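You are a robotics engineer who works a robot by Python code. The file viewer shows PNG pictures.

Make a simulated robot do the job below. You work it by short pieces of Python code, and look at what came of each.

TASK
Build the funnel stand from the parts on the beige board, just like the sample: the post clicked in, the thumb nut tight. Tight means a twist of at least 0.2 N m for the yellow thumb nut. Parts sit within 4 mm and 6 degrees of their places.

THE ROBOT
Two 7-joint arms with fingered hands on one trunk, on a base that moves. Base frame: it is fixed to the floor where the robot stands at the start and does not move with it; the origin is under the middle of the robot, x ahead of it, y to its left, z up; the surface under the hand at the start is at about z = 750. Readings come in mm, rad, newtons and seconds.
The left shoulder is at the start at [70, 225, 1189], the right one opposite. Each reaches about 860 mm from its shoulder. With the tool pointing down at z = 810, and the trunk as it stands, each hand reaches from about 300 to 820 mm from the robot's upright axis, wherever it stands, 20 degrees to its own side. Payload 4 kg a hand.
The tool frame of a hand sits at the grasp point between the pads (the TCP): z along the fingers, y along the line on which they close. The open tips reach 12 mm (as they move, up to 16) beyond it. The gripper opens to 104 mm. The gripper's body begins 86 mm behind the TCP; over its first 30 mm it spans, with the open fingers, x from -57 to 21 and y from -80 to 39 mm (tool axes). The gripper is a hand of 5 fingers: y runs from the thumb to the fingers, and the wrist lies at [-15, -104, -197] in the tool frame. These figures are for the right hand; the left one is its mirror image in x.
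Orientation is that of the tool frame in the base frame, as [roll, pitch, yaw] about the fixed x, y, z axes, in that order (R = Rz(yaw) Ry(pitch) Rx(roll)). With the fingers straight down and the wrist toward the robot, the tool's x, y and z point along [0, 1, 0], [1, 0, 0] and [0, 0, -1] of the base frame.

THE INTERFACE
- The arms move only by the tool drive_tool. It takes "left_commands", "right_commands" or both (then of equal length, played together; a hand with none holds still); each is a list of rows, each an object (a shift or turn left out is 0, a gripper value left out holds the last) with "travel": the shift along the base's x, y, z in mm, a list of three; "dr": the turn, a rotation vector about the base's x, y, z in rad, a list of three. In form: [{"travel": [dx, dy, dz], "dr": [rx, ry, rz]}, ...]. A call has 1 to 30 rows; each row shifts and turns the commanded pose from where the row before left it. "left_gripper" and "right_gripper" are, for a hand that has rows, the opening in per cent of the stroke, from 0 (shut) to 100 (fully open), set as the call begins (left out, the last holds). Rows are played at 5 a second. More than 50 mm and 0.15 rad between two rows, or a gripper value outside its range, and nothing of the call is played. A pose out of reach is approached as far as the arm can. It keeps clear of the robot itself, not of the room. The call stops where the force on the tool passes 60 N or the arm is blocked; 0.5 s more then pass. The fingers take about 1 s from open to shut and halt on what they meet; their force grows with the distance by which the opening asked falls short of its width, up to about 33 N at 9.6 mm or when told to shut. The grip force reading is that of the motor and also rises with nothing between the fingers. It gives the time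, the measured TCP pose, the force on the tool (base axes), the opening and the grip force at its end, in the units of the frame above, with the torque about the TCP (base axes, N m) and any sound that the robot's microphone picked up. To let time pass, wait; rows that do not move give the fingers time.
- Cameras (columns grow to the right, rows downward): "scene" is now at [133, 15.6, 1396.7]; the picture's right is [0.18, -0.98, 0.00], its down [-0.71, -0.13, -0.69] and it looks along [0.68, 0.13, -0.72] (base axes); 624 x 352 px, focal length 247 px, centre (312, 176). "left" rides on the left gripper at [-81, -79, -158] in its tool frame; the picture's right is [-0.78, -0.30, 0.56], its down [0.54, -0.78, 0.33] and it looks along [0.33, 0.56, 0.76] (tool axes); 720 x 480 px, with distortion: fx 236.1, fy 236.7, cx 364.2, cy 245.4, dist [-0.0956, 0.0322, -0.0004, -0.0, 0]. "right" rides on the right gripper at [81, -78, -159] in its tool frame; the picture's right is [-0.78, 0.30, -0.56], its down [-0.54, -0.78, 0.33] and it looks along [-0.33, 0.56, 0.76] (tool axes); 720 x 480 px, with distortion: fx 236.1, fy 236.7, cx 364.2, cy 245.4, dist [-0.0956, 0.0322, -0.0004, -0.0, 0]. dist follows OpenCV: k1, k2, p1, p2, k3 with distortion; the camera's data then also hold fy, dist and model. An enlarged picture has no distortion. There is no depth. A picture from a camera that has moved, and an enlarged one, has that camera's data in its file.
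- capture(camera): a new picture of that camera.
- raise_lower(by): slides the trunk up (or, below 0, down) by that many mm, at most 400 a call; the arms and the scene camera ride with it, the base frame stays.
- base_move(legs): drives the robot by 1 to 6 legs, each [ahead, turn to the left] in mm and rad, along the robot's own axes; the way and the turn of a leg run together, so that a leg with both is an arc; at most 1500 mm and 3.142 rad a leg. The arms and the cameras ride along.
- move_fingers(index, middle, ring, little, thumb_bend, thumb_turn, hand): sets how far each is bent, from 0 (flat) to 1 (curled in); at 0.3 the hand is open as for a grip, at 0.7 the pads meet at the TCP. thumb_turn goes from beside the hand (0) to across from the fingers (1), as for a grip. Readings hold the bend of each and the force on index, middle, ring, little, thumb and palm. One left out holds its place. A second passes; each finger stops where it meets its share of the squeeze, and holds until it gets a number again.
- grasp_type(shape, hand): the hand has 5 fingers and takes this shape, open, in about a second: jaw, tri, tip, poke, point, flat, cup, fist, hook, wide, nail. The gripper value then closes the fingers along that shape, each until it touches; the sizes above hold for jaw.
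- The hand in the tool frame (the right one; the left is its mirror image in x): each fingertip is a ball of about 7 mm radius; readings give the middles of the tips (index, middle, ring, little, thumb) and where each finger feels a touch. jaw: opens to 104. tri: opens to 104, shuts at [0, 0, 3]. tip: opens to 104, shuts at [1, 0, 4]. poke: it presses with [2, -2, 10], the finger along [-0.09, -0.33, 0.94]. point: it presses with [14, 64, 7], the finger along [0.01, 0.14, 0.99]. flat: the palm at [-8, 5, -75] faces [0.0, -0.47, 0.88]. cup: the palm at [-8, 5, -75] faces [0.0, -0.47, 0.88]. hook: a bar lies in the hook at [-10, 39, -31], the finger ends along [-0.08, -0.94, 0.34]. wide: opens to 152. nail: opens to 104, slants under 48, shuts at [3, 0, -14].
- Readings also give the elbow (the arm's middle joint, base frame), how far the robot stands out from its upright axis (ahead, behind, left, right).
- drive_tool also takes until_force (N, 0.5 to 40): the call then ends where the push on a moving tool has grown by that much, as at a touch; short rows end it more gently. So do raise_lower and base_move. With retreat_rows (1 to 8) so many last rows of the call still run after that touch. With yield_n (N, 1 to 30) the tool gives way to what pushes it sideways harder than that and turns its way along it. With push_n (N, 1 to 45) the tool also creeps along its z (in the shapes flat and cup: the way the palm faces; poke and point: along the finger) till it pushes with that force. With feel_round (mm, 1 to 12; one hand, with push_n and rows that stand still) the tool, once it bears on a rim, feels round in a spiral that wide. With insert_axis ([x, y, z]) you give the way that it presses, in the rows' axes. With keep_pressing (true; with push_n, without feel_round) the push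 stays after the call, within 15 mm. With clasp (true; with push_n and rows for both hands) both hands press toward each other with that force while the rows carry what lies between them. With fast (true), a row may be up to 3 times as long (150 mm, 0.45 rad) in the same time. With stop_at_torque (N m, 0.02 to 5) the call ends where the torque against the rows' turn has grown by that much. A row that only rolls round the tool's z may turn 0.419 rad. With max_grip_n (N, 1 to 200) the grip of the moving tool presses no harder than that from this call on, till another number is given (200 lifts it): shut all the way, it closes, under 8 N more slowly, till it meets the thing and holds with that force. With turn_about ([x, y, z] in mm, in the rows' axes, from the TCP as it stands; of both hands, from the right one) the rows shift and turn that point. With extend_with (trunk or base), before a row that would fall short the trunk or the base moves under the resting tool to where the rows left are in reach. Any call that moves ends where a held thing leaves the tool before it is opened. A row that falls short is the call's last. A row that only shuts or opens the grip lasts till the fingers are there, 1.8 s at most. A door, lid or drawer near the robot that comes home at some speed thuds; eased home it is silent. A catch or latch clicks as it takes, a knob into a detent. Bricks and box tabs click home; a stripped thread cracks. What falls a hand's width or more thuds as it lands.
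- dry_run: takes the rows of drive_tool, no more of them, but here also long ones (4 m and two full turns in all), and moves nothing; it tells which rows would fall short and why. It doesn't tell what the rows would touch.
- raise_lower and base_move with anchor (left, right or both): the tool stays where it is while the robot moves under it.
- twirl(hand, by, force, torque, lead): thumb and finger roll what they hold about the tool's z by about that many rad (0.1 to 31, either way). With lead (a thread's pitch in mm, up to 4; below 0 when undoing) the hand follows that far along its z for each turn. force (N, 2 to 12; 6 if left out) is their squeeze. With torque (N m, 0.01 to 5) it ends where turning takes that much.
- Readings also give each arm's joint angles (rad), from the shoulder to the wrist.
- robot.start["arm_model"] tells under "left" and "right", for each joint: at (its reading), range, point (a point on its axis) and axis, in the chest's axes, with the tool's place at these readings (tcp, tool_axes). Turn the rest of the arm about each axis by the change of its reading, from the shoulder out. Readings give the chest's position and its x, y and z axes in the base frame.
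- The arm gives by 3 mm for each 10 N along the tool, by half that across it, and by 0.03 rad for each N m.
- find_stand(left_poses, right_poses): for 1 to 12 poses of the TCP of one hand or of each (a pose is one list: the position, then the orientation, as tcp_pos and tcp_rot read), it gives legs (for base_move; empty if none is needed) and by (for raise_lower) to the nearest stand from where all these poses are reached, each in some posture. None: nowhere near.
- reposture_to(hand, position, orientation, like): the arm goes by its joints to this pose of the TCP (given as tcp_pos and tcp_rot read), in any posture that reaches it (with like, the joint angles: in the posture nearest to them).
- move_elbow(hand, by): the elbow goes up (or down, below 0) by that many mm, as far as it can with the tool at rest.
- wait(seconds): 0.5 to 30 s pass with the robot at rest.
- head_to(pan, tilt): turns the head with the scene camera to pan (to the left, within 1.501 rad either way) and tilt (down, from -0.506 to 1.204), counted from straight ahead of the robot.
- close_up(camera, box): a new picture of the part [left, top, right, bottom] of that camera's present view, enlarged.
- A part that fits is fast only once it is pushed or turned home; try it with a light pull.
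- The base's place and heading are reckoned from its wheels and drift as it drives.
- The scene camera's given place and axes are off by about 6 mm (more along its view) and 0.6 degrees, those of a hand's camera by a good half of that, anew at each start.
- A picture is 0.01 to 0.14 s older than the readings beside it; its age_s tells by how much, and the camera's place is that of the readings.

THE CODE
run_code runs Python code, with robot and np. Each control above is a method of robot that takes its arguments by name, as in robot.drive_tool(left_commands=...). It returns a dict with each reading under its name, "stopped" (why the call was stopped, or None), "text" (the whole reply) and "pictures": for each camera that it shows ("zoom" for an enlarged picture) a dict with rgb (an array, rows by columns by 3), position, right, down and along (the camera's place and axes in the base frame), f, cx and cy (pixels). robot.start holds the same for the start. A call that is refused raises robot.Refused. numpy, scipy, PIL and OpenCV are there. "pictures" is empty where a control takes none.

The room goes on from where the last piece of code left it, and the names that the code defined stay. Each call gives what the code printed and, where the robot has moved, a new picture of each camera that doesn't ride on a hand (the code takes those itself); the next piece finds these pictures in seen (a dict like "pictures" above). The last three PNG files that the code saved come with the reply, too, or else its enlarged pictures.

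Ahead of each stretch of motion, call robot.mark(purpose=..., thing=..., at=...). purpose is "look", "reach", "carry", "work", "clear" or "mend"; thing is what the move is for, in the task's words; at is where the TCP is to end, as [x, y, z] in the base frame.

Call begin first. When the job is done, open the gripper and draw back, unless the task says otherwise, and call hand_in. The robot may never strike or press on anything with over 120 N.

Request:
begin()

```text
The code runs in /workdir/runs/start0.
t: 0.0
left_tcp_pos: [454.0, 180.3, 1089.3]
left_tcp_rot: [-3.141, 0.0, 1.574]
left_force: [-0.7, 0.0, -0.1]
left_ft_torque: [-0.01, -0.03, 0.01]
left_gripper_width: 103.8
left_gripper_force: 0.0
left_shape: jaw
left_bend: [0.3, 0.3, 0.3, 0.3, 0.3, 0.97]
left_finger forces: [0.0, 0.1, 0.0, 0.0, 0.0, 0.0]
left_fingertips: [[-6.3, 58.0, 3.1], [10.4, 59.2, 4.5], [28.2, 59.6, -0.4], [42.8, 56.5, -19.4], [-0.1, -59.3, 1.9]]
left_joint angles: [1.148, 0.749, -0.688, 2.302, 1.011, -2.011, 1.086]
left_elbow: [305.3, 440.3, 1101.3]
right_tcp_pos: [469.8, -192.3, 1106.8]
right_tcp_rot: [-3.14, 0.001, 1.568]
right_force: [-0.1, 0.3, 0.7]
right_ft_torque: [-0.02, 0.01, -0.06]
right_gripper_width: 103.7
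right_gripper_force: 0.0
right_shape: jaw
right_bend: [0.3, 0.3, 0.3, 0.3, 0.3, 0.97]
right_finger forces: [0.1, 0.0, 0.1, 0.0, 0.0, 0.1]
right_fingertips: [[5.4, 57.7, 2.4], [-11.0, 58.8, 3.5], [-27.7, 58.6, 0.0], [-42.6, 56.8, -19.3], [-0.6, -59.3, 2.0]]
right_joint angles: [1.405, 0.902, -0.944, 2.229, 1.157, -1.803, 1.124]
right_elbow: [283.3, -474.1, 1164.0]
trunk travel left (down, up): [-684.0, 256.0]
robot x, y, heading: [-0.1, 1.5, -0.003]
stands out: [547.0, 270.0, 518.0, 549.0]
chest position: [0.3, -0.0, 1188.7]
chest axes: [[1.0, 0.0, -0.0002], [0.0, 1.0, 0.0], [0.0002, 0.0, 1.0]]
head pan, tilt: [0.187, 0.81]
at 0 s; pictures: scene
```

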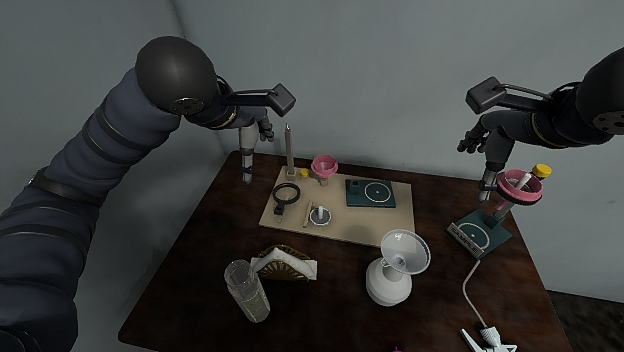

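```python
from PIL import Image
import numpy as np, cv2
print(robot.start.keys())
print(robot.start['arm_model'])
def save(p,name):
    Image.fromarray(p['rgb']).save(name)
def info(p):
    return {k:(np.round(v,4).tolist() if hasattr(v,'__len__') and not isinstance(v,str) else v) for k,v in p.items() if k!='rgb'}
r=robot.close_up(camera='scene',box=[250,110,430,260]); z1=r['pictures']['zoom']; save(z1,'z1.png'); print(info(z1), z1['rgb'].shape)
r=robot.close_up(camera='scene',box=[430,140,570,280]); z2=r['pictures']['zoom']; save(z2,'z2.png'); print(info(z2))
print(info(robot.start['pictures']['scene']))
```

```text
dict_keys(['stopped', 'text', 't', 'left_tcp_pos', 'left_tcp_rot', 'left_force', 'left_ft_torque', 'left_gripper_width', 'left_gripper_force', 'left_shape', 'left_bend', 'left_finger forces', 'left_fingertips', 'left_joint angles', 'left_elbow', 'right_tcp_pos', 'right_tcp_rot', 'right_force', 'right_ft_torque', 'right_gripper_width', 'right_gripper_force', 'right_shape', 'right_bend', 'right_finger forces', 'right_fingertips', 'right_joint angles', 'right_elbow', 'trunk travel left (down, up)', 'robot x, y, heading', 'stands out', 'chest position', 'chest axes', 'head pan, tilt', 'pictures', 'arm_model'])
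{'left': {'at': [1.14843, 0.74787, -0.68801, 2.30209, 1.00967, -2.0101, 1.08594], 'range': [[-1.15192, 2.96706], [-0.40143, 2.56563], [-2.56563, 2.56563], [0.03491, 2.51327], [-2.86234, 2.86234], [-2.00713, 2.00713], [-3.00197, 3.00197]], 'point': [[69.8, 155.0, 0.1], [69.8, 225.0, 0.1], [136.0, 292.3, -29.7], [304.7, 440.1, -88.5], [332.3, 364.6, -27.0], [349.6, 195.8, 98.0], [382.7, 195.9, 54.1]], 'axis': [[0.0, -1.0, 0.0], [0.4097, 0.0, 0.9122], [-0.6687, -0.6801, 0.3004], [0.2191, -0.5664, -0.7945], [-0.0822, 0.8007, -0.5934], [-0.7066, -0.4667, -0.5319], [-0.6012, -0.0005, 0.7991]], 'slides': [False, False, False, False, False, False, False], 'tcp': [453.9, 180.9, -99.3], 'tool_axes': [[-0.0009, 1.0, 0.0], [1.0, 0.0009, -0.0007], [-0.0007, 0.0, -1.0]]}, 'right': {'at': [1.40447, 0.90164, -0.9444, 2.22879, 1.15663, -1.8031, 1.12347], 'range': [[-1.15192, 2.96706], [-0.40143, 2.56563], [-2.56563, 2.56563], [0.03491, 2.51327], [-2.86234, 2.86234], [-2.00713, 2.00713], [-3.00197, 3.00197]], 'point': [[69.8, -155.0, 0.1], [69.8, -225.0, 0.1], [130.4, -302.6, -10.1], [286.2, -473.8, -24.3], [324.4, -393.0, 23.2], [366.2, -208.1, 115.3], [399.3, -208.1, 71.4]], 'axis': [[0.0, -1.0, 0.0], [-0.1654, 0.0, -0.9862], [0.6118, -0.7843, -0.1026], [-0.3194, -0.3637, 0.8751], [0.1984, 0.8773, 0.437], [0.7197, -0.4331, 0.5427], [0.6018, -0.0007, -0.7987]], 'slides': [False, False, False, False, False, False, False], 'tcp': [470.7, -193.2, -81.9], 'tool_axes': [[0.001, 1.0, -0.0002], [1.0, -0.001, 0.0], [0.0, -0.0002, -1.0]]}}
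{'position': [133.0, 15.6, 1396.7], 'right': [0.1848, -0.9828, 0.0], 'down': [-0.712, -0.1339, -0.6893], 'along': [0.6775, 0.1274, -0.7244], 'f': 580.4, 'cx': 246.3, 'cy': 154.9, 'age_s': 0.049} (352, 624, 3)
{'position': [133.0, 15.6, 1396.7], 'right': [0.1848, -0.9828, 0.0], 'down': [-0.712, -0.1339, -0.6893], 'along': [0.6775, 0.1274, -0.7244], 'f': 621.9, 'cx': -160.5, 'cy': 90.5, 'age_s': 0.049}
{'position': [133.0, 15.6, 1396.7], 'right': [0.1848, -0.9828, 0.0], 'down': [-0.712, -0.1339, -0.6893], 'along': [0.6775, 0.1274, -0.7244], 'f': 247.3, 'cx': 312.0, 'cy': 176.0, 'age_s': 0.049}
at 0 s; pictures: z1.png, z2.png
```

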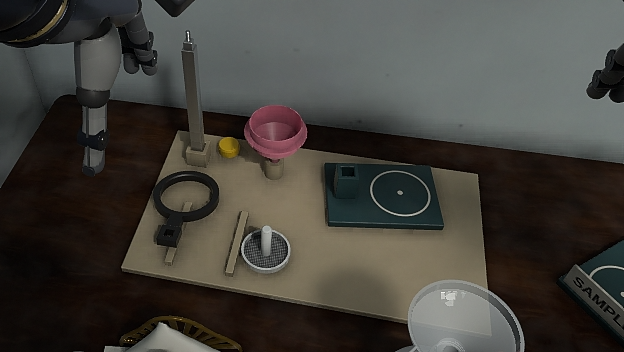

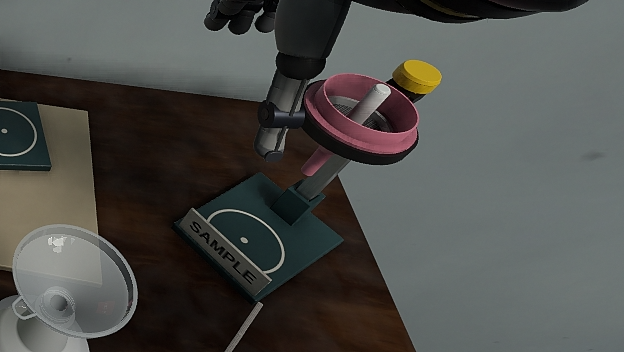

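```python
def cu(cam,box,name):
    r=robot.close_up(camera=cam,box=box); p=r['pictures']['zoom']; save(p,name); return p
zA=cu('scene',[262,118,366,177],'zA.png')
zB=cu('scene',[255,175,359,234],'zB.png')
zC=cu('scene',[326,165,430,224],'zC.png')
print(info(zA))
```

```text
{'position': [133.0, 15.6, 1396.7], 'right': [0.1848, -0.9828, 0.0], 'down': [-0.712, -0.1339, -0.6893], 'along': [0.6775, 0.1274, -0.7244], 'f': 1475.6, 'cx': 300.1, 'cy': 346.0, 'age_s': 0.049}
at 0 s; pictures: zA.png, zB.png, zC.png
```

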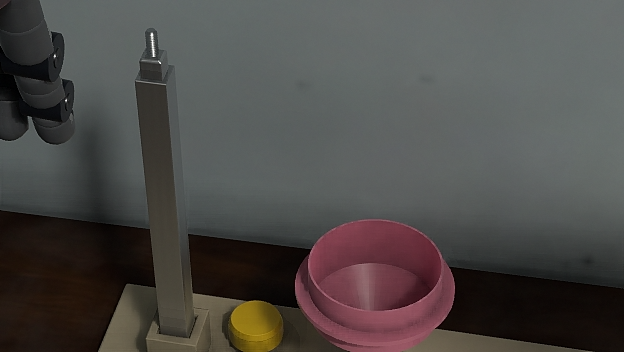

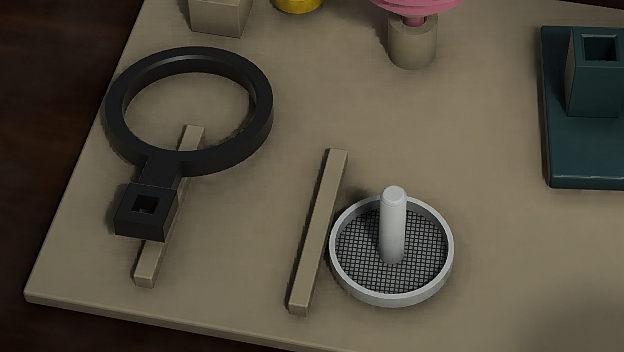

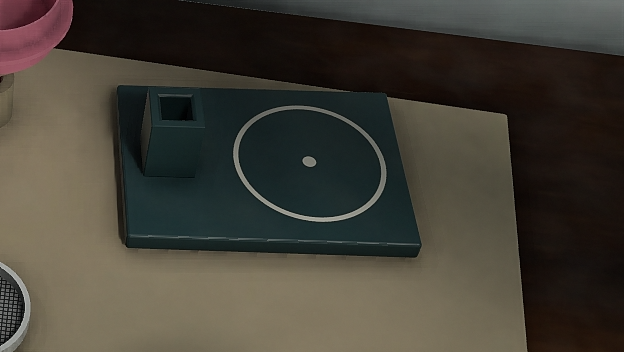

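```python
L0=robot.capture(camera='left')['pictures']['left']; save(L0,'L0.png')
R0=robot.capture(camera='right')['pictures']['right']; save(R0,'R0.png')
print(info(L0)); print(info(R0))
zD=cu('scene',[475,150,579,209],'zD.png')
```

```text
{'position': [377.3, 99.7, 1248.1], 'right': [-0.2962, -0.7764, -0.5562], 'down': [-0.7775, 0.5343, -0.3316], 'along': [0.5547, 0.3343, -0.762], 'f': 236.1, 'cx': 364.2, 'cy': 245.4, 'fy': 236.7, 'dist': [-0.0956, 0.0322, -0.0004, -0.0, 0.0], 'model': 'radial', 'age_s': 0.02}
{'position': [393.2, -110.4, 1264.1], 'right': [0.2948, -0.7768, 0.5565], 'down': [-0.7778, -0.5334, -0.3325], 'along': [0.5552, -0.3348, -0.7614], 'f': 236.1, 'cx': 364.2, 'cy': 245.4, 'fy': 236.7, 'dist': [-0.0956, 0.0322, -0.0004, -0.0, 0.0], 'model': 'radial', 'age_s': 0.039}
at 0 s; pictures: L0.png, R0.png, zD.png
```

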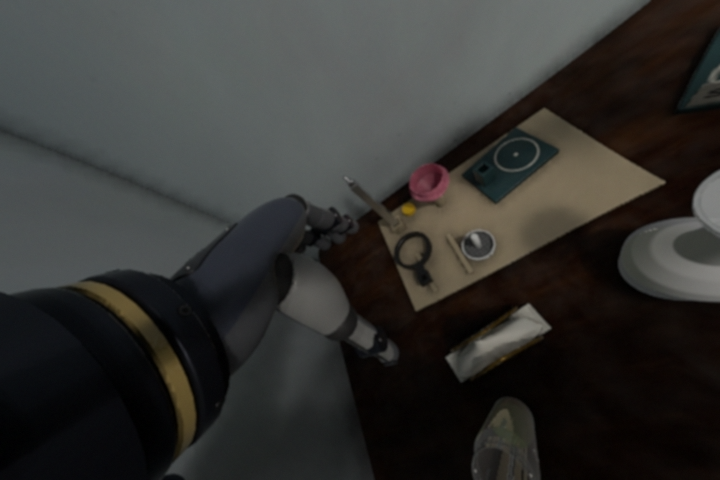

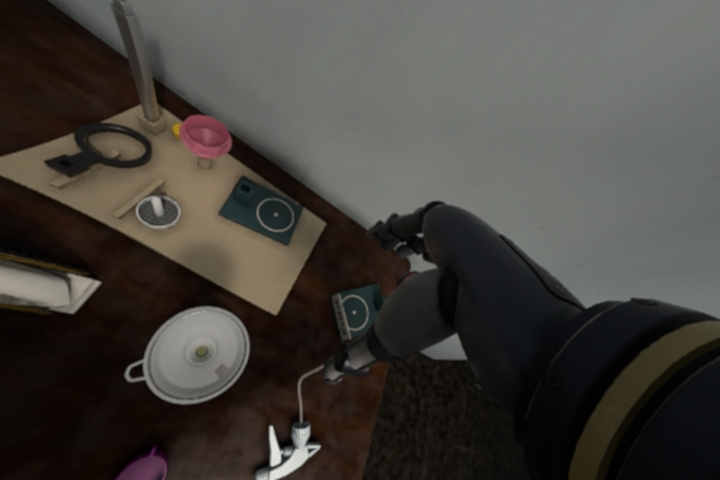

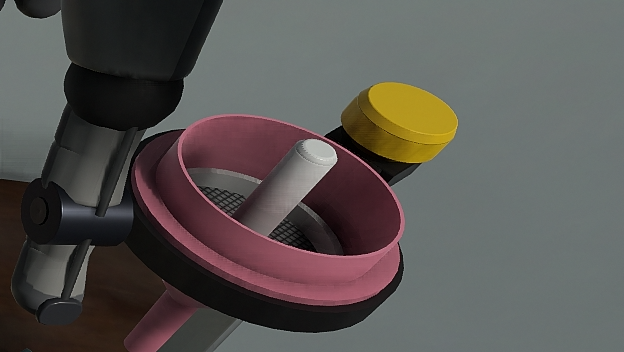

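```python
rA=cu('right',[20,0,260,160],'rA.png')
rB=cu('right',[30,100,210,240],'rB.png')
rC=cu('right',[200,160,320,250],'rC.png')
for p in (rA,rB,rC): print(info(p), p['rgb'].shape)
```

```text
{'position': [393.2, -110.4, 1264.1], 'right': [0.2948, -0.7768, 0.5565], 'down': [-0.7778, -0.5334, -0.3325], 'along': [0.5552, -0.3348, -0.7614], 'f': 649.0, 'cx': 1000.3, 'cy': 723.0, 'age_s': 0.039} (482, 720, 3)
{'position': [393.2, -110.4, 1264.1], 'right': [0.2948, -0.7768, 0.5565], 'down': [-0.7778, -0.5334, -0.3325], 'along': [0.5552, -0.3348, -0.7614], 'f': 757.9, 'cx': 1183.2, 'cy': 499.6, 'age_s': 0.039} (482, 720, 3)
{'position': [393.2, -110.4, 1264.1], 'right': [0.2948, -0.7768, 0.5565], 'down': [-0.7778, -0.5334, -0.3325], 'along': [0.5552, -0.3348, -0.7614], 'f': 1206.3, 'cx': 914.5, 'cy': 457.4, 'age_s': 0.039} (482, 720, 3)
at 0 s; pictures: rA.png, rB.png, rC.png
```

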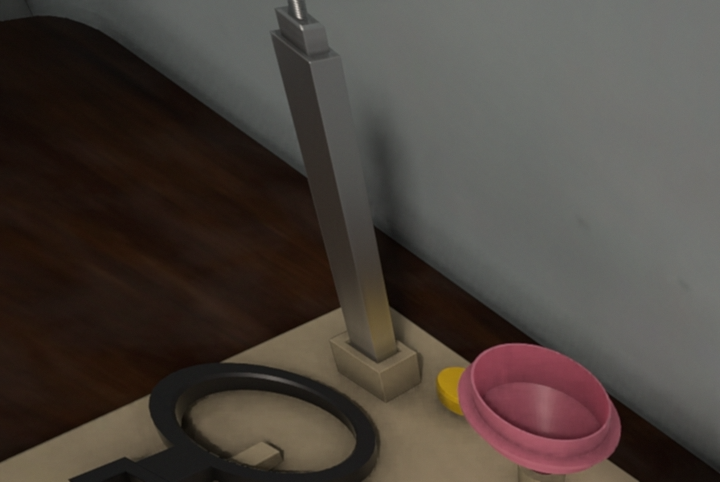

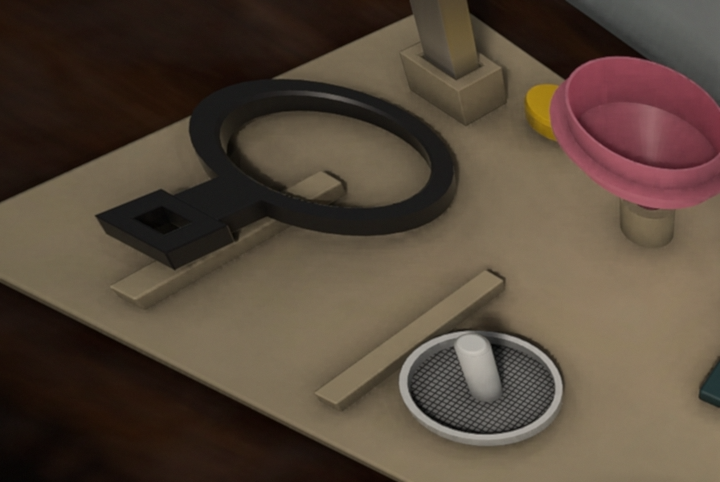

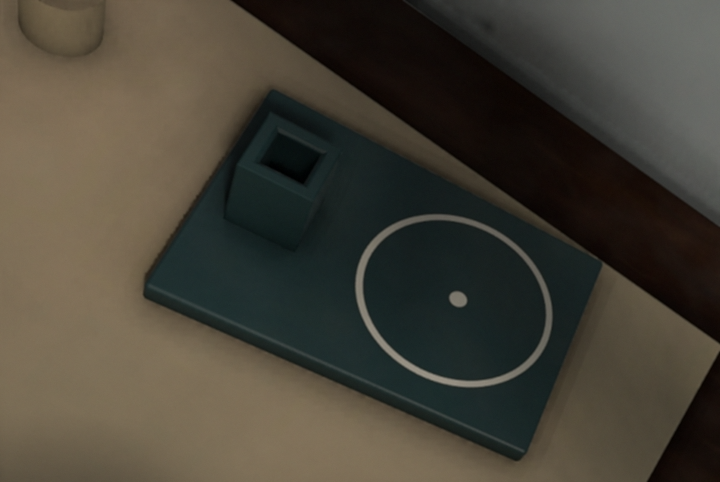

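```python
lA=cu('left',[335,150,470,240],'lA.png')
lB=cu('left',[380,215,515,305],'lB.png')
lC=cu('left',[445,118,580,208],'lC.png')
for p in (lA,lB,lC): print(info(p), p['rgb'].shape)
```

```text
{'position': [377.3, 99.7, 1248.1], 'right': [-0.2962, -0.7764, -0.5562], 'down': [-0.7775, 0.5343, -0.3316], 'along': [0.5547, 0.3343, -0.762], 'f': 1224.0, 'cx': 153.5, 'cy': 509.3, 'age_s': 0.02} (482, 720, 3)
{'position': [377.3, 99.7, 1248.1], 'right': [-0.2962, -0.7764, -0.5562], 'down': [-0.7775, 0.5343, -0.3316], 'along': [0.5547, 0.3343, -0.762], 'f': 1202.0, 'cx': -80.4, 'cy': 162.9, 'age_s': 0.02} (482, 720, 3)
{'position': [377.3, 99.7, 1248.1], 'right': [-0.2962, -0.7764, -0.5562], 'down': [-0.7775, 0.5343, -0.3316], 'along': [0.5547, 0.3343, -0.762], 'f': 1133.7, 'cx': -393.4, 'cy': 659.0, 'age_s': 0.02} (482, 720, 3)
at 0 s; pictures: lA.png, lB.png, lC.png
```

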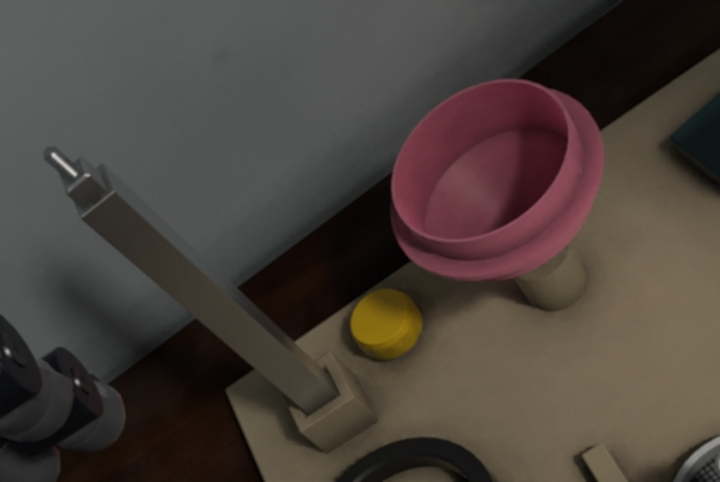

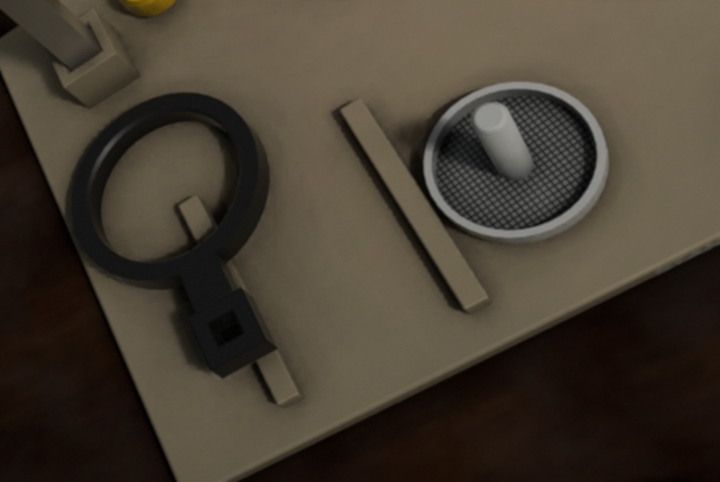

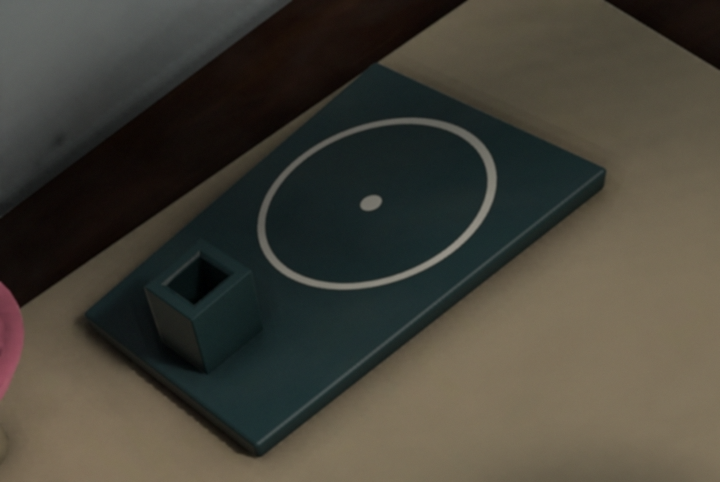

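```python
from scipy.spatial.transform import Rotation as Rot
from scipy.optimize import least_squares
np.set_printoptions(precision=2,suppress=True,linewidth=160)
def cam(p):
    R=np.array([p['right'],p['down'],p['along']],float)
    u,s,vt=np.linalg.svd(R); R=u@vt
    return np.array(p['position'],float),R
def ray(p,uv):
    C,R=cam(p)
    if 'dist' in p and p.get('dist') is not None:
        K=np.array([[p['f'],0,p['cx']],[0,p['fy'],p['cy']],[0,0,1]])
        x,y=cv2.undistortPointsIter(np.array([[uv]],float),K,np.array(p['dist'],float),None,None,(3,100,1e-9))[0,0]
    else:
        x=(uv[0]-p['cx'])/p['f']; y=(uv[1]-p['cy'])/p['f']
    d=R.T@np.array([x,y,1.]); return C,d/np.linalg.norm(d)
def proj(p,X):
    C,R=cam(p); X=np.atleast_2d(np.array(X,float)); q=(X-C)@R.T
    x=q[:,0]/q[:,2]; y=q[:,1]/q[:,2]
    if 'dist' in p and p.get('dist') is not None:
        k1,k2,p1,p2,k3=p['dist']; r2=x*x+y*y; s=1+k1*r2+k2*r2*r2
        xd=x*s+2*p1*x*y+p2*(r2+2*x*x); yd=y*s+p1*(r2+2*y*y)+2*p2*x*y
        return np.stack([xd*p['f']+p['cx'],yd*p['fy']+p['cy']],1)
    return np.stack([x*p['f']+p['cx'],y*p['f']+p['cy']],1)
def tri(obs):
    A=np.zeros((3,3));b=np.zeros(3);rs=[]
    for p,uv in obs:
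        C,d=ray(p,uv);M=np.eye(3)-np.outer(d,d);A+=M;b+=M@C;rs.append((C,M))
    X=np.linalg.solve(A,b)
    return X,np.array([np.linalg.norm(M@(X-C)) for C,M in rs])
def onz(p,uv,z):
    C,d=ray(p,uv); return C+d*(z-C[2])/d[2]
pts={
 'dot':[(zC,(309,161.5)),(rC,(458,299)),(lC,(371,203))],
 'base_near_right':[(zC,(421,245)),(rC,(526,451)),(lC,(605,170))],
 'base_near_left':[(zC,(127,236)),(rC,(146,284)),(lC,(257,445))],
 'base_far_left':[(zC,(118,86)),(rC,(273,89)),(lC,(85,315))],
 'base_far_right':[(zC,(386,93)),(rC,(602,263)),(lC,(377,64))],
 'sock':[(zC,(176,107)),(rC,(292,156)),(lC,(198,277))],
 'sieve_top':[(zB,(394,194)),(rB,(472,345)),(lB,(490,116))],
 'ringhole':[(zB,(145,204)),(rB,(162,219)),(lB,(226,328))],
 'nut':[(zA,(256,319)),(lA,(381,316))],
 'posttip':[(zA,(151.5,30)),(lA,(50,152))],
 'rail1near':[(zB,(144,276)),(rB,(124,293)),(lB,(289,399))],
 'rail1far':[(zB,(195,126)),(rB,(332,177)),(lB,(187,200))],
 'rail2near':[(zB,(297,305)),(rB,(328,398)),(lB,(478,304))],
 'rail2far':[(zB,(338,150)),(rB,(495,275)),(lB,(350,103))],
}
for k,o in pts.items():
    X,e=tri(o); print(k,X,e, [tri([o[i],o[j]])[0] for i,j in ((0,1),(0,2),(1,2))] if len(o)==3 else '')
```

```text
dot [692.24 -96.4  764.94] [4.33 5.16 6.  ] [array([673.22, -96.08, 786.58]), array([ 717.79, -106.3 ,  735.76]), array([691.5 , -93.9 , 766.65])]
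base_near_right [ 647.71 -156.34  760.76] [4.06 5.34 5.79] [array([ 630.52, -153.38,  782.74]), array([ 666.89, -167.22,  737.2 ]), array([ 646.53, -153.45,  763.35])]
base_near_left [620.55  -1.81 768.53] [4.16 4.89 6.61] [array([608.49,  -4.45, 782.56]), array([645.19,  -6.99, 734.31]), array([620.06,   0.14, 771.39])]
base_far_left [727.95  13.75 767.84] [4.74 4.13 5.78] [array([711.1 ,   9.84, 785.09]), array([764.94,   8.96, 726.67]), array([728.69,  16.14, 767.72])]
base_far_right [ 755.23 -140.53  761.57] [4.55 5.03 5.19] [array([ 728.97, -137.54,  789.62]), array([ 781.74, -151.93,  735.03]), array([ 754.44, -137.91,  762.43])]
sock [677.86 -18.28 811.55] [4.31 4.33 6.05] [array([663.51, -20.67, 825.78]), array([707.1 , -24.88, 778.6 ]), array([677.41, -16.17, 813.68])]
sieve_top [559.23  73.75 816.65] [4.56 5.07 7.24] [array([549.31,  69.19, 827.95]), array([583.18,  73.62, 779.76]), array([559.38,  75.62, 818.83])]
ringhole [548.88 197.61 792.42] [4.63 4.24 7.02] [array([541.18, 192.19, 800.23]), array([572.05, 207.2 , 752.61]), array([549.  , 198.33, 796.06])]
nut [777.55 166.52 726.14] [1.13 1.13] 
posttip [846.38 240.7  889.1 ] [0.84 0.84] 
rail1near [517.9  191.62 774.61] [4.63 4.72 7.16] [array([510.04, 185.33, 784.44]), array([536.26, 199.43, 739.46]), array([518.47, 193.33, 776.32])]
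rail1far [616.39 190.81 773.37] [4.41 4.13 6.88] [array([607.52, 185.03, 781.82]), array([647.8 , 201.19, 727.69]), array([617.  , 192.46, 774.82])]
rail2near [517.82 113.74 770.14] [4.11 4.69 6.59] [array([509.96, 109.11, 780.7 ]), array([534.7 , 115.98, 737.92]), array([518.01, 115.17, 772.68])]
rail2far [616.53 112.12 770.53] [4.55 4.36 6.83] [array([606.45, 107.22, 781.1 ]), array([646.95, 115.3 , 726.29]), array([616.63, 113.74, 772.91])]
at 0 s; pictures: none, as the robot has not moved
```

```python
def cuX(camname,X,name=None,zoom=6.0,ref=None):
    # enlarged picture centred on the 3D point X
    if ref is None: ref=robot.capture(camera=camname)['pictures'][camname]
    H,W=ref['rgb'].shape[:2]
    u,v=proj(ref,X)[0]; w=W/zoom/2; h=H/zoom/2
    u=min(max(u,w),W-w); v=min(max(v,h),H-h)
    p=robot.close_up(camera=camname,box=[int(round(u-w)),int(round(v-h)),int(round(u+w)),int(round(v+h))])['pictures']['zoom']
    if name: save(p,name)
    return p
def bright(rgb,g=0.6):
    return (255*(rgb/255.)**g).astype(np.uint8)
def crop(p,c,half=(60,45),s=6,name=None,g=0.6,marks=None,step=10):
    img=bright(p['rgb'],g); x0=int(c[0]-half[0]); y0=int(c[1]-half[1]); w=2*half[0]; h=2*half[1]
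    M=np.array([[s,0,-x0*s+(s-1)/2],[0,s,-y0*s+(s-1)/2]],float)
    out=cv2.warpAffine(img,M,(w*s,h*s),flags=cv2.INTER_CUBIC)
    for x in range((x0//step+1)*step,x0+w,step):
        X=int((x-x0)*s+(s-1)/2); cv2.line(out,(X,0),(X,6),(255,255,0),1)
        if x%(2*step)==0: cv2.putText(out,str(x),(X-12,18),0,0.38,(255,255,0),1)
    for y in range((y0//step+1)*step,y0+h,step):
        Y=int((y-y0)*s+(s-1)/2); cv2.line(out,(0,Y),(6,Y),(255,255,0),1)
        if y%(2*step)==0: cv2.putText(out,str(y),(8,Y+4),0,0.38,(255,255,0),1)
    if marks is not None:
        for m in marks:
            cv2.circle(out,(int((m[0]-x0)*s+(s-1)/2),int((m[1]-y0)*s+(s-1)/2)),2,(255,0,0),-1)
    if name: Image.fromarray(out).save(name)
    return out
S0=robot.start['pictures']['scene']
rP=cu('right',[70,0,190,80],'rP.png')
rP2=cu('right',[100,70,220,150],'rP2.png')
rR=cu('right',[35,112,160,195],None)
Image.fromarray(bright(rR['rgb'],0.5)).save('rR.png')
```

```text
Traceback (most recent call last):
  File "code7", line 31, in <module>
    rR=cu('right',[35,112,160,195],None)
  File "code2", line 3, in cu
    r=robot.close_up(camera=cam,box=box); p=r['pictures']['zoom']; save(p,name); return p
                                                                   ~~~~^^^^^^^^
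  File "code1", line 7, in save
    Image.fromarray(p['rgb']).save(name)
    ~~~~~~~~~~~~~~~~~~~~~~~~~~~~~~^^^^^^
ValueError: unknown file extension:
at 0 s; pictures: rP.png, rP2.png
```

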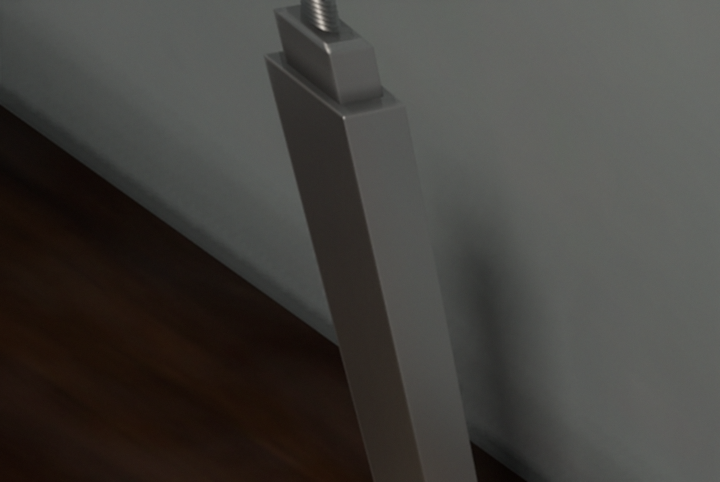

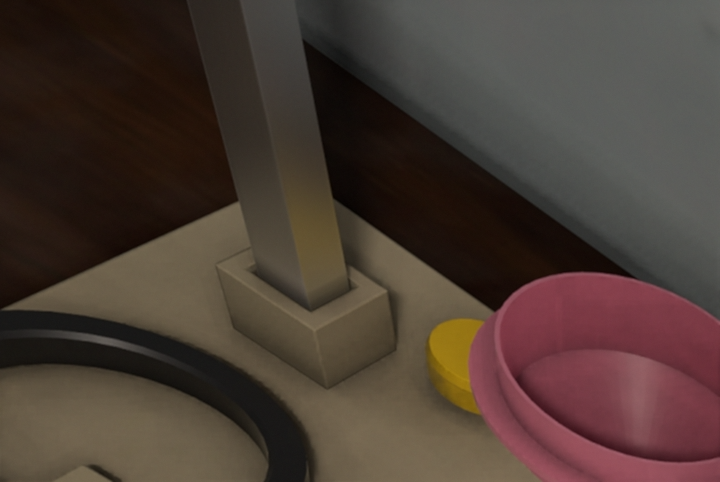

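```python
def cu(camname,box,name=None,g=0.6):
    p=robot.close_up(camera=camname,box=box)['pictures']['zoom']
    if name: Image.fromarray(bright(p['rgb'],g)).save(name)
    return p
rR=cu('right',[35,112,160,195],'rR.png',0.5)
lR=cu('left',[360,222,480,302],'lR.png',0.5)
sR=cu('scene',[240,177,344,236],'sR.png',0.5)
```

```text
at 0 s; pictures: rR.png, lR.png, sR.png
```

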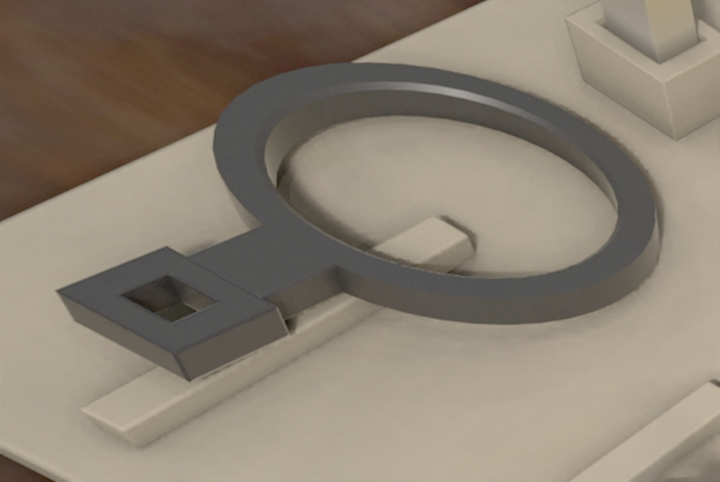

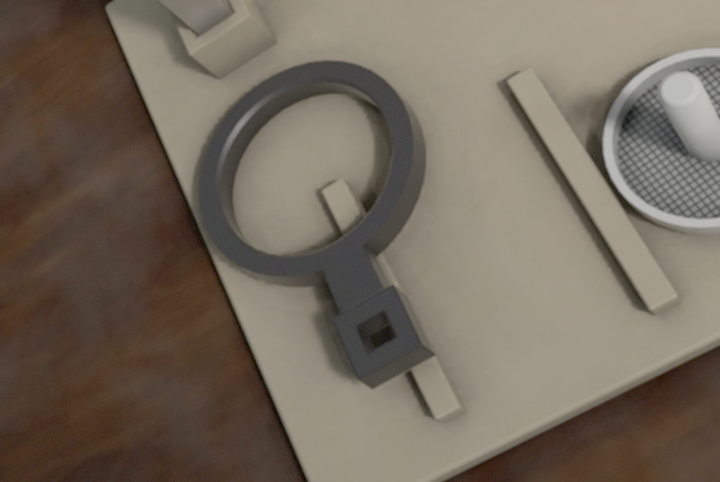

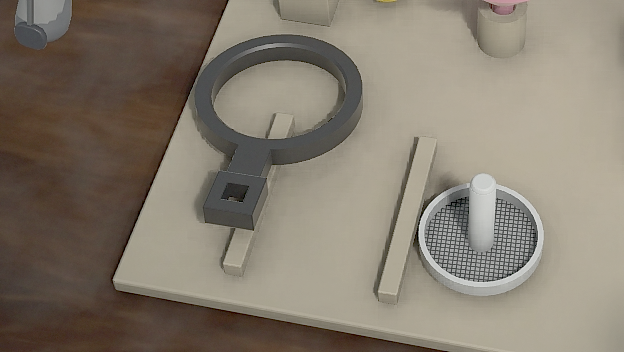

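```python
lP=cu('left',[325,160,445,240]); 
sP=zA
a=crop(lP,(120,130),(50,45),5); b=crop(sP,(153,60),(50,45),5)
Image.fromarray(np.hstack([a,b])).save('c1.png')
a=crop(zC,(175,130),(50,55),5,g=0.5); b=crop(lC,(200,305),(70,70),4,g=0.5)[:550]; 
c=crop(rC,(285,180),(70,75),4,g=0.5)[:550]
Image.fromarray(np.hstack([a,b,c])).save('c2.png')
Image.fromarray(bright(lP['rgb'])).save('lP.png')
```

```text
at 0 s; pictures: c1.png, c2.png, lP.png
```

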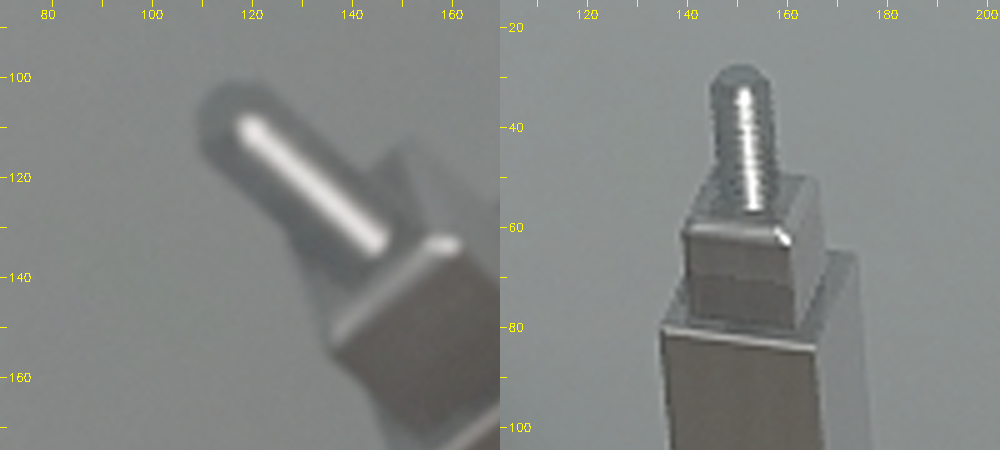

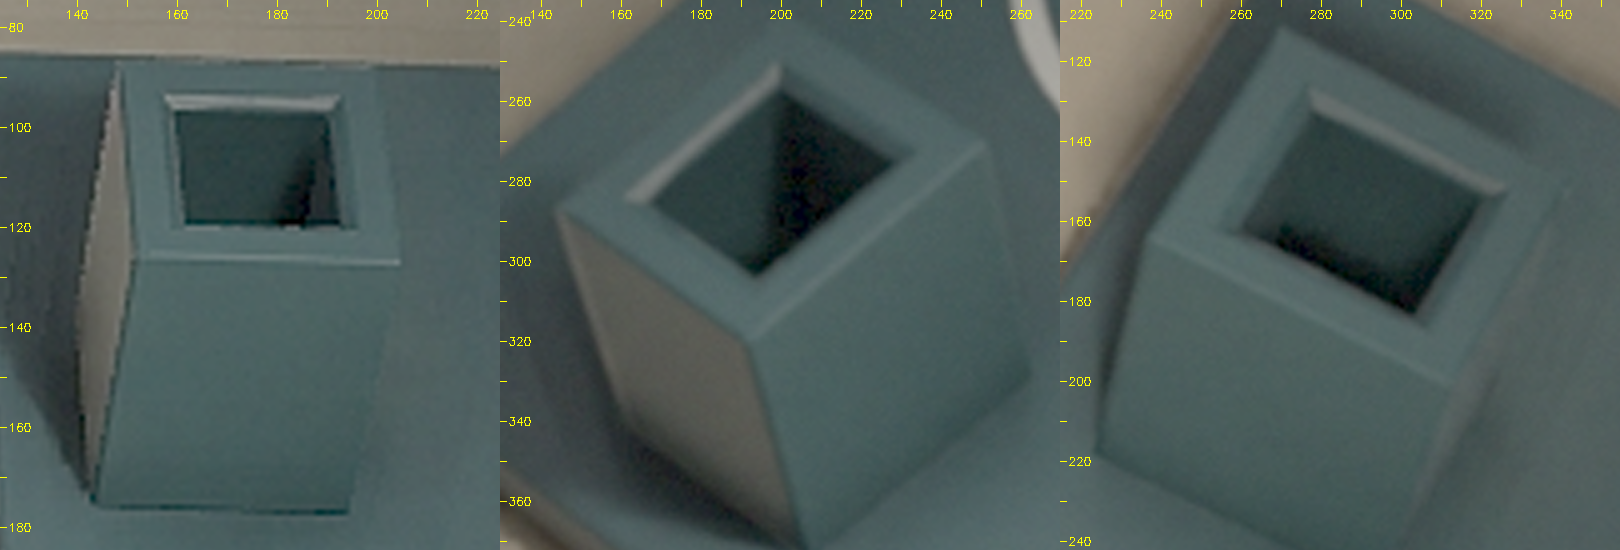

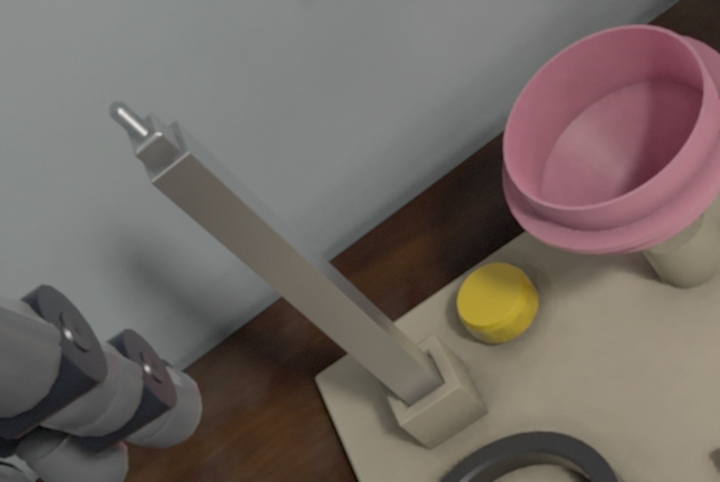

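```python
for p in (zA,zB,zC,zD,z1,z2,sR,S0): p['cam']='scene'
for p in (rA,rB,rC,rP,rP2,rR,R0): p['cam']='right'
for p in (lA,lB,lC,lR,lP,L0): p['cam']='left'
def corr(p,P):
    n=p['cam']; C,R=cam(p); dt=P[n+'_t']; dr=P[n+'_r']
    R2=Rot.from_rotvec(dr).as_matrix()@R
    q={k:v for k,v in p.items()}; q['position']=C+R.T@dt; q['right'],q['down'],q['along']=R2
    return q
def Rz(a): return Rot.from_euler('z',a).as_matrix()
def RPY(r): return Rot.from_euler('xyz',r).as_matrix()
P0=dict(scene_t=np.zeros(3),scene_r=np.zeros(3),left_t=np.zeros(3),left_r=np.zeros(3),right_t=np.zeros(3),right_r=np.zeros(3),
 zb=np.array([758.]),base=np.array([688,-70,0.14,110,155,10.]),sock=np.array([678,-18,28,40,19.]),dot=np.array([692,-96.]),
 rail=np.array([567,192,0.,100,10,8,-78]),ring=np.array([549,198,790,0,0,0.]),hub=np.array([28,12,12.5]),
 post=np.array([735,205,0,0,0.,16,940,12,11,15]),hold=np.array([735,205,0,28,20.]),bcorner=np.array([505,245.,775,245]),sv=np.array([559,74,815.]),nut=np.array([738,160,775.]))
SIG=dict(scene_t=np.array([4,4,7.]),scene_r=np.ones(3)*0.008,left_t=np.array([2.3,2.3,4]),left_r=np.ones(3)*0.0045,right_t=np.array([2.3,2.3,4]),right_r=np.ones(3)*0.0045)
def f_base(P,sx,sy,top=1):
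    b=P['base']; return np.array([b[0],b[1],P['zb'][0]+b[5]*top])+Rz(b[2])@np.array([sx*b[3]/2,sy*b[4]/2,0])
def f_sock(P,sx,sy,top=1,mouth=False):
    b=P['base'];s=P['sock']; w=s[4] if mouth else s[2]
    return np.array([s[0],s[1],P['zb'][0]+b[5]+s[3]*top])+Rz(b[2])@np.array([sx*w/2,sy*w/2,0])
def f_rail(P,i,sx,sy,top=1):
    r=P['rail']; return np.array([r[0],r[1],P['zb'][0]+r[5]*top])+Rz(r[2])@np.array([sx*r[3]/2,sy*r[4]/2+i*r[6],0])
def f_hub(P,sx,sy,dz=0,hole=False):
    r=P['ring'];h=P['hub'];w=h[2] if hole else h[0]
    return r[:3]+RPY(r[3:])@np.array([sx*w/2,sy*w/2,-dz*h[1]])
def f_post(P,sx,sy,lev):
    p=P['post']; w=p[5] if lev==0 else p[7]; z=[0,p[8],p[8]+p[9]][lev]
    return np.array([p[0],p[1],p[6]])+RPY([p[3],p[4],p[2]])@np.array([sx*w/2,sy*w/2,z])
def f_postz(P,sx,sy,z):
    p=P['post']; w=p[5]
    return np.array([p[0],p[1],p[6]])+RPY([p[3],p[4],p[2]])@np.array([sx*w/2,sy*w/2,z])
def f_hold(P,sx,sy,top=1):
    h=P['hold']; return np.array([h[0],h[1],P['zb'][0]+h[4]*top])+Rz(h[2])@np.array([sx*h[3]/2,sy*h[3]/2,0])
OBS=[]
def add(fn,args,*obs,w=1.0):
    for p,uv in obs: OBS.append((fn,args,p,np.array(uv,float),w))
f_dot=lambda P:np.array([P['dot'][0],P['dot'][1],P['zb'][0]+P['base'][5]])
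add(f_dot,(),(zC,(309,161.5)),(rC,(458,299)),(lC,(371,203)),w=2)
add(f_base,(-1,-1),(zC,(421,245)),(rC,(526,451)),(lC,(605,170)),w=.6)
add(f_base,(-1,1),(zC,(127,236)),(rC,(146,284)),(lC,(257,445)),w=.6)
add(f_base,(1,1),(zC,(118,86)),(rC,(273,89)),(lC,(85,315)),w=.6)
add(f_base,(1,-1),(zC,(386,93)),(rC,(602,263)),(lC,(377,64)),w=.6)
add(f_base,(-1,-1,0),(zC,(418,257)),(rC,(519,461)),(lC,(604,188)),w=.5)
add(f_base,(-1,1,0),(zC,(127,248)),(rC,(144,296)),(lC,(259,458)),w=.5)
add(f_sock,(-1,1),(zC,(151.3,125.5)),(lC,(143.7,286.5)),(rC,(237,163.5)))
add(f_sock,(-1,-1),(zC,(204.5,127)),(lC,(192,319.5)),(rC,(312.5,201)))
add(f_sock,(1,-1),(lC,(251,270)),(rC,(342,150.5)))
add(f_sock,(1,1),(zC,(148.3,87)),(rC,(270,111.5)))
add(f_sock,(-1,1,0),(zC,(143.5,175)),(rC,(224,218)))
add(f_sock,(-1,-1,0),(zC,(194.3,177)))
add(f_sock,(1,-1,0),(lC,(262.5,328)))
add(f_sock,(1,1,1,True),(zC,(157.3,93.3)),(lC,(199,250.5)),(rC,(277.5,126.5)))
add(f_sock,(1,-1,1,True),(zC,(192.8,94)),(lC,(234,273)),(rC,(326.5,152)))
add(f_sock,(-1,-1,1,True),(zC,(196,120)),(lC,(194,305)),(rC,(305,185.5)))
add(f_sock,(-1,1,1,True),(lC,(161,283.5)),(rC,(255,160)))
add(f_hub,(-1,1),(rR,(57,291)),(lR,(359,378)),(sR,(204,207)))
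add(f_hub,(-1,-1),(rR,(177,350)),(lR,(422,345)),(sR,(252,212)))
add(f_hub,(1,-1),(rR,(280,307)),(lR,(393,286)),(sR,(263,177)))
add(f_hub,(1,1),(rR,(166,247)),(lR,(335,319)),(sR,(217,171)))
add(f_hub,(-1,-1,1),(rR,(190,380)),(lR,(433,354)),(sR,(254,229)))
add(f_hub,(-1,1,1),(lR,(372,388)),(sR,(206,222)))
add(f_hub,(-1,1,0,True),(rR,(122,294)),(lR,(368,352)),(sR,(221,198)))
add(f_hub,(-1,-1,0,True),(rR,(169,322)),(lR,(397,336)),(sR,(245,201)))
add(f_hub,(1,-1,0,True),(rR,(218,302)),(lR,(385,311)),(sR,(249,185)))
add(f_hub,(1,1,0,True),(rR,(170,274)),(lR,(357,326)),(sR,(226,182)))
add(f_rail,(0,-1,1),(rR,(82,409)),(lR,(435,419)),(sR,(223,264)),w=.6)
add(f_rail,(0,-1,-1),(rR,(126,433)),(lR,(459,406)),(sR,(241,266)),w=.6)
add(f_rail,(0,1,1),(rR,(440,216)),(lR,(319,190)),(sR,(276,113)),w=.6)
add(f_rail,(0,1,-1),(rR,(467,233)),(lR,(340,179)),(sR,(293,115)),w=.6)
add(f_rail,(0,-1,-1,0),(rR,(137,447)),(sR,(241,276)),w=.6)
add(f_rail,(1,-1,1),(lR,(650,310)),(sR,(378,291)),(rB,(317,392)),w=.6)
add(f_rail,(1,-1,-1),(lR,(674,297)),(sR,(396,293)),(rB,(338,403)),w=.6)
add(f_rail,(1,1,1),(lR,(507,80)),(sR,(419,137)),(rB,(487,270)),w=.6)
add(f_rail,(1,1,-1),(lR,(529,69)),(sR,(436,138)),(rB,(503,279)),w=.6)
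add(f_post,(-1,1,0),(rP,(265,56)),(zA,(134.7,80.3)),(lP,(152,181)))
add(f_post,(-1,-1,0),(rP,(345,118)),(zA,(165.5,84)),(lP,(190,152)))
add(f_post,(1,-1,0),(rP,(403,102)),(zA,(174,65.5)),(lP,(176,122)))
add(f_post,(-1,1,1),(rP,(274,10)),(zA,(139,60)),(lP,(135,153)),w=.6)
add(f_post,(-1,-1,1),(rP,(330,48)),(zA,(160.5,62)),(lP,(161,133)),w=.6)
add(f_post,(1,-1,1),(rP,(372,41)),(zA,(166.5,50)),(lP,(151,112)),w=.6)
add(f_post,(0,0,2),(zA,(150.7,30)),(lP,(116,107)),w=.6)
add(f_hold,(-1,1),(rP2,(217,265)),(lP,(388,401)),(zA,(146,339)))
add(f_hold,(-1,-1),(rP2,(315,327)),(zA,(197,346)))
add(f_hold,(1,-1),(rP2,(388,291)),(zA,(209,309)))
add(f_hold,(-1,-1,0),(rP2,(328,388)),(sR,(331,25)))
add(f_hold,(-1,1,0),(rP2,(234,327)),(sR,(281,19)))
add(f_hold,(1,-1,0),(rP2,(396,349)))
f_pt=lambda P,k:P[k][:3]
add(f_pt,('sv',),(zB,(394,194)),(rB,(472,345)),(lB,(490,116)))
add(f_pt,('nut',),(zA,(256,319)),(lP,(494,295)))
add(lambda P:np.array([P['bcorner'][0],P['bcorner'][1],P['zb'][0]]),(),(sR,(114,279)),(zB,(25,292)),w=.5)
add(lambda P:np.array([P['bcorner'][2],P['bcorner'][3],P['zb'][0]]),(),(zA,(127,284)),(lP,(315,377)),w=.5)
def solve(P0,OBS,keys=None,extra=None,verbose=True):
    keys=keys or list(P0.keys()); idx={};n=0
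    for k in keys: idx[k]=slice(n,n+len(P0[k])); n+=len(P0[k])
    def unp(x):
        P=dict(P0)
        for k in keys: P[k]=x[idx[k]]
        return P
    def res(x):
        P=unp(x); cache={}; out=[]
        for fn,args,p,uv,w in OBS:
            if id(p) not in cache: cache[id(p)]=corr(p,P)
            out.append(w*(proj(cache[id(p)],fn(P,*args))[0]-uv))
        for k in keys:
            if k in SIG: out.append(P[k]/SIG[k])
        if extra: out.append(np.array(extra(P),float))
        return np.concatenate(out)
    x0=np.concatenate([P0[k] for k in keys]).astype(float)
    s=least_squares(res,x0,loss='soft_l1',f_scale=1.5,x_scale='jac')
    cov=np.linalg.pinv(s.jac.T@s.jac); sd=np.sqrt(np.diag(cov)); P=unp(s.x)
    if verbose:
        for k in keys: print(k,np.round(P[k],4 if k.endswith('_r') else 3).tolist(),'+-',np.round(sd[idx[k]],3).tolist())
    return P,s
P,s=solve(P0,OBS)
r=s.fun[:2*len(OBS)].reshape(-1,2); print('rms',np.sqrt((r**2).mean()))
for o,e in zip(OBS,r):
    if np.linalg.norm(e)>2.2: print(o[0].__name__,o[1],o[2]['cam'],o[3],e)
```

```text
scene_t [0.265, -2.418, -0.295] +- [2.392, 2.793, 4.113]
scene_r [-0.0022, 0.0044, -0.0022] +- [0.003, 0.003, 0.003]
left_t [0.904, 2.438, -4.31] +- [2.034, 2.23, 3.886]
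left_r [-0.0012, -0.0029, 0.0006] +- [0.003, 0.003, 0.003]
right_t [0.427, -1.539, 5.047] +- [2.095, 2.046, 3.99]
right_r [-0.0061, -0.005, -0.0033] +- [0.003, 0.003, 0.003]
zb [758.512] +- [11.049]
base [687.782, -70.999, 0.142, 108.328, 154.087, 10.636] +- [7.49, 2.656, 0.004, 2.078, 2.844, 0.722]
sock [680.526, -18.437, 27.287, 42.298, 17.963] +- [7.33, 2.31, 0.559, 0.984, 0.471]
dot [692.271, -96.487] +- [7.571, 2.899]
rail [573.371, 194.238, -0.016, 100.136, 8.993, 7.676, -80.484] +- [5.574, 4.253, 0.004, 1.853, 0.305, 0.688, 1.492]
ring [554.828, 200.002, 785.136, -0.022, 0.146, -0.006] +- [5.258, 4.282, 10.468, 0.013, 0.014, 0.007]
hub [25.503, 11.308, 11.341] +- [0.501, 0.392, 0.249]
post [712.612, 200.834, 0.01, 0.014, -0.01, 15.573, 964.443, 10.509, 11.053, 14.174] +- [7.608, 4.259, 0.013, 0.013, 0.018, 0.308, 7.323, 0.301, 0.325, 0.655]
hold [713.784, 200.815, -0.021, 29.748, 27.781] +- [7.957, 4.505, 0.008, 0.572, 0.662]
bcorner [509.11, 253.3, 767.971, 249.299] +- [4.717, 5.263, 9.017, 5.406]
sv [563.189, 73.797, 814.039] +- [5.305, 2.557, 9.899]
nut [727.291, 157.098, 784.799] +- [9.178, 3.931, 11.761]
rms 9.23399915775249
f_sock (-1, 1) left [143.7 286.5] [47.65 34.69]
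f_sock (-1, -1) left [192.  319.5] [ 57.57 -46.79]
f_sock (1, -1) left [251. 270.] [-50.16 -29.48]
f_sock (1, -1, 0) left [262.5 328. ] [-47.01 -28.96]
f_sock (1, 1, 1, True) left [199.  250.5] [-36.61  34.83]
f_sock (1, -1, 1, True) left [234. 273.] [-34.75 -18.93]
f_sock (-1, -1, 1, True) left [194. 305.] [ 37.01 -29.6 ]
f_sock (-1, 1, 1, True) left [161.  283.5] [31.99 23.68]
f_hub (1, -1) right [280. 307.] [-3.63 -0.44]
f_hub (1, -1) scene [263. 177.] [3.38 0.66]
f_hub (1, 1) left [335. 319.] [-2.21  0.81]
f_hub (-1, -1, 0, True) right [169. 322.] [ 4.31 -0.03]
f_hub (-1, -1, 0, True) scene [245. 201.] [-2.2   0.14]
f_rail (0, 1, 1) right [440. 216.] [-2.61 -0.14]
f_hold (-1, 1) left [388. 401.] [12.06 22.86]
at 0 s; pictures: none, as the robot has not moved
```

```python
OBS=[o for o in OBS if not (o[0] is f_sock and o[2] is lC) and not (o[0] is f_hold and o[2] is lP)]
add(f_sock,(1,1),(lC,(143.7,286.5)));add(f_sock,(-1,1),(lC,(192,319.5)));add(f_sock,(-1,-1),(lC,(251,270)));add(f_sock,(-1,-1,0),(lC,(262.5,328)))
add(f_sock,(1,-1,1,True),(lC,(199,250.5)));add(f_sock,(-1,-1,1,True),(lC,(234,273)));add(f_sock,(-1,1,1,True),(lC,(194,305)));add(f_sock,(1,1,1,True),(lC,(161,283.5)))
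add(f_hold,(1,1),(lP,(388,401)));add(f_hold,(-1,1,0),(lP,(429,448)));add(f_hold,(-1,-1,0),(lP,(487,411)))
P,s=solve(P,OBS)
r=s.fun[:2*len(OBS)].reshape(-1,2); print('rms',np.sqrt((r**2).mean()))
for o,e in zip(OBS,r):
    if np.linalg.norm(e)>2.2: print(o[0].__name__,o[1],o[2]['cam'],o[3],e)
```

```text
scene_t [0.31, -3.514, 0.277] +- [2.421, 2.927, 4.188]
scene_r [0.0006, 0.0045, -0.0017] +- [0.003, 0.003, 0.003]
left_t [1.067, 3.374, -4.465] +- [2.027, 2.375, 4.042]
left_r [-0.0011, -0.0048, -0.0011] +- [0.003, 0.003, 0.003]
right_t [0.618, -1.634, 5.637] +- [2.128, 2.05, 4.173]
right_r [-0.0044, -0.0013, -0.0018] +- [0.003, 0.003, 0.003]
zb [760.951] +- [11.35]
base [683.588, -70.403, 0.144, 107.053, 152.966, 11.347] +- [7.498, 2.598, 0.004, 2.07, 2.867, 0.683]
sock [676.875, -18.548, 27.658, 41.908, 18.659] +- [7.33, 2.274, 0.541, 0.928, 0.401]
dot [687.982, -95.669] +- [7.574, 2.832]
rail [570.628, 193.31, -0.017, 99.49, 8.97, 7.391, -80.059] +- [5.591, 4.341, 0.004, 1.874, 0.309, 0.68, 1.515]
ring [552.312, 199.128, 787.067, -0.02, 0.149, -0.005] +- [5.285, 4.383, 10.786, 0.013, 0.014, 0.007]
hub [25.359, 11.273, 11.29] +- [0.508, 0.398, 0.252]
post [710.051, 199.992, 0.011, 0.014, -0.007, 15.509, 964.799, 10.461, 10.985, 14.098] +- [7.735, 4.391, 0.013, 0.013, 0.018, 0.314, 7.626, 0.302, 0.325, 0.655]
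hold [709.854, 199.757, -0.016, 29.486, 26.885] +- [7.97, 4.584, 0.008, 0.578, 0.614]
bcorner [506.531, 251.892, 763.63, 247.64] +- [4.714, 5.359, 9.001, 5.494]
sv [560.832, 73.522, 815.557] +- [5.366, 2.6, 10.237]
nut [723.313, 156.145, 787.035] +- [9.091, 3.991, 11.937]
rms 1.9727194453003525
f_hub (1, -1) right [280. 307.] [-3.65 -0.5 ]
f_hub (1, -1) scene [263. 177.] [3.1  0.66]
f_hub (1, 1) left [335. 319.] [-2.09  0.95]
f_hub (-1, -1, 0, True) right [169. 322.] [ 4.34 -0.09]
f_hub (-1, -1, 0, True) scene [245. 201.] [-2.44  0.11]
f_rail (0, 1, 1) right [440. 216.] [-2.57 -0.25]
f_hold (-1, -1) right [315. 327.] [0.01 3.18]
f_hold (1, 1) left [388. 401.] [-11.73 -28.36]
at 0 s; pictures: none, as the robot has not moved
```

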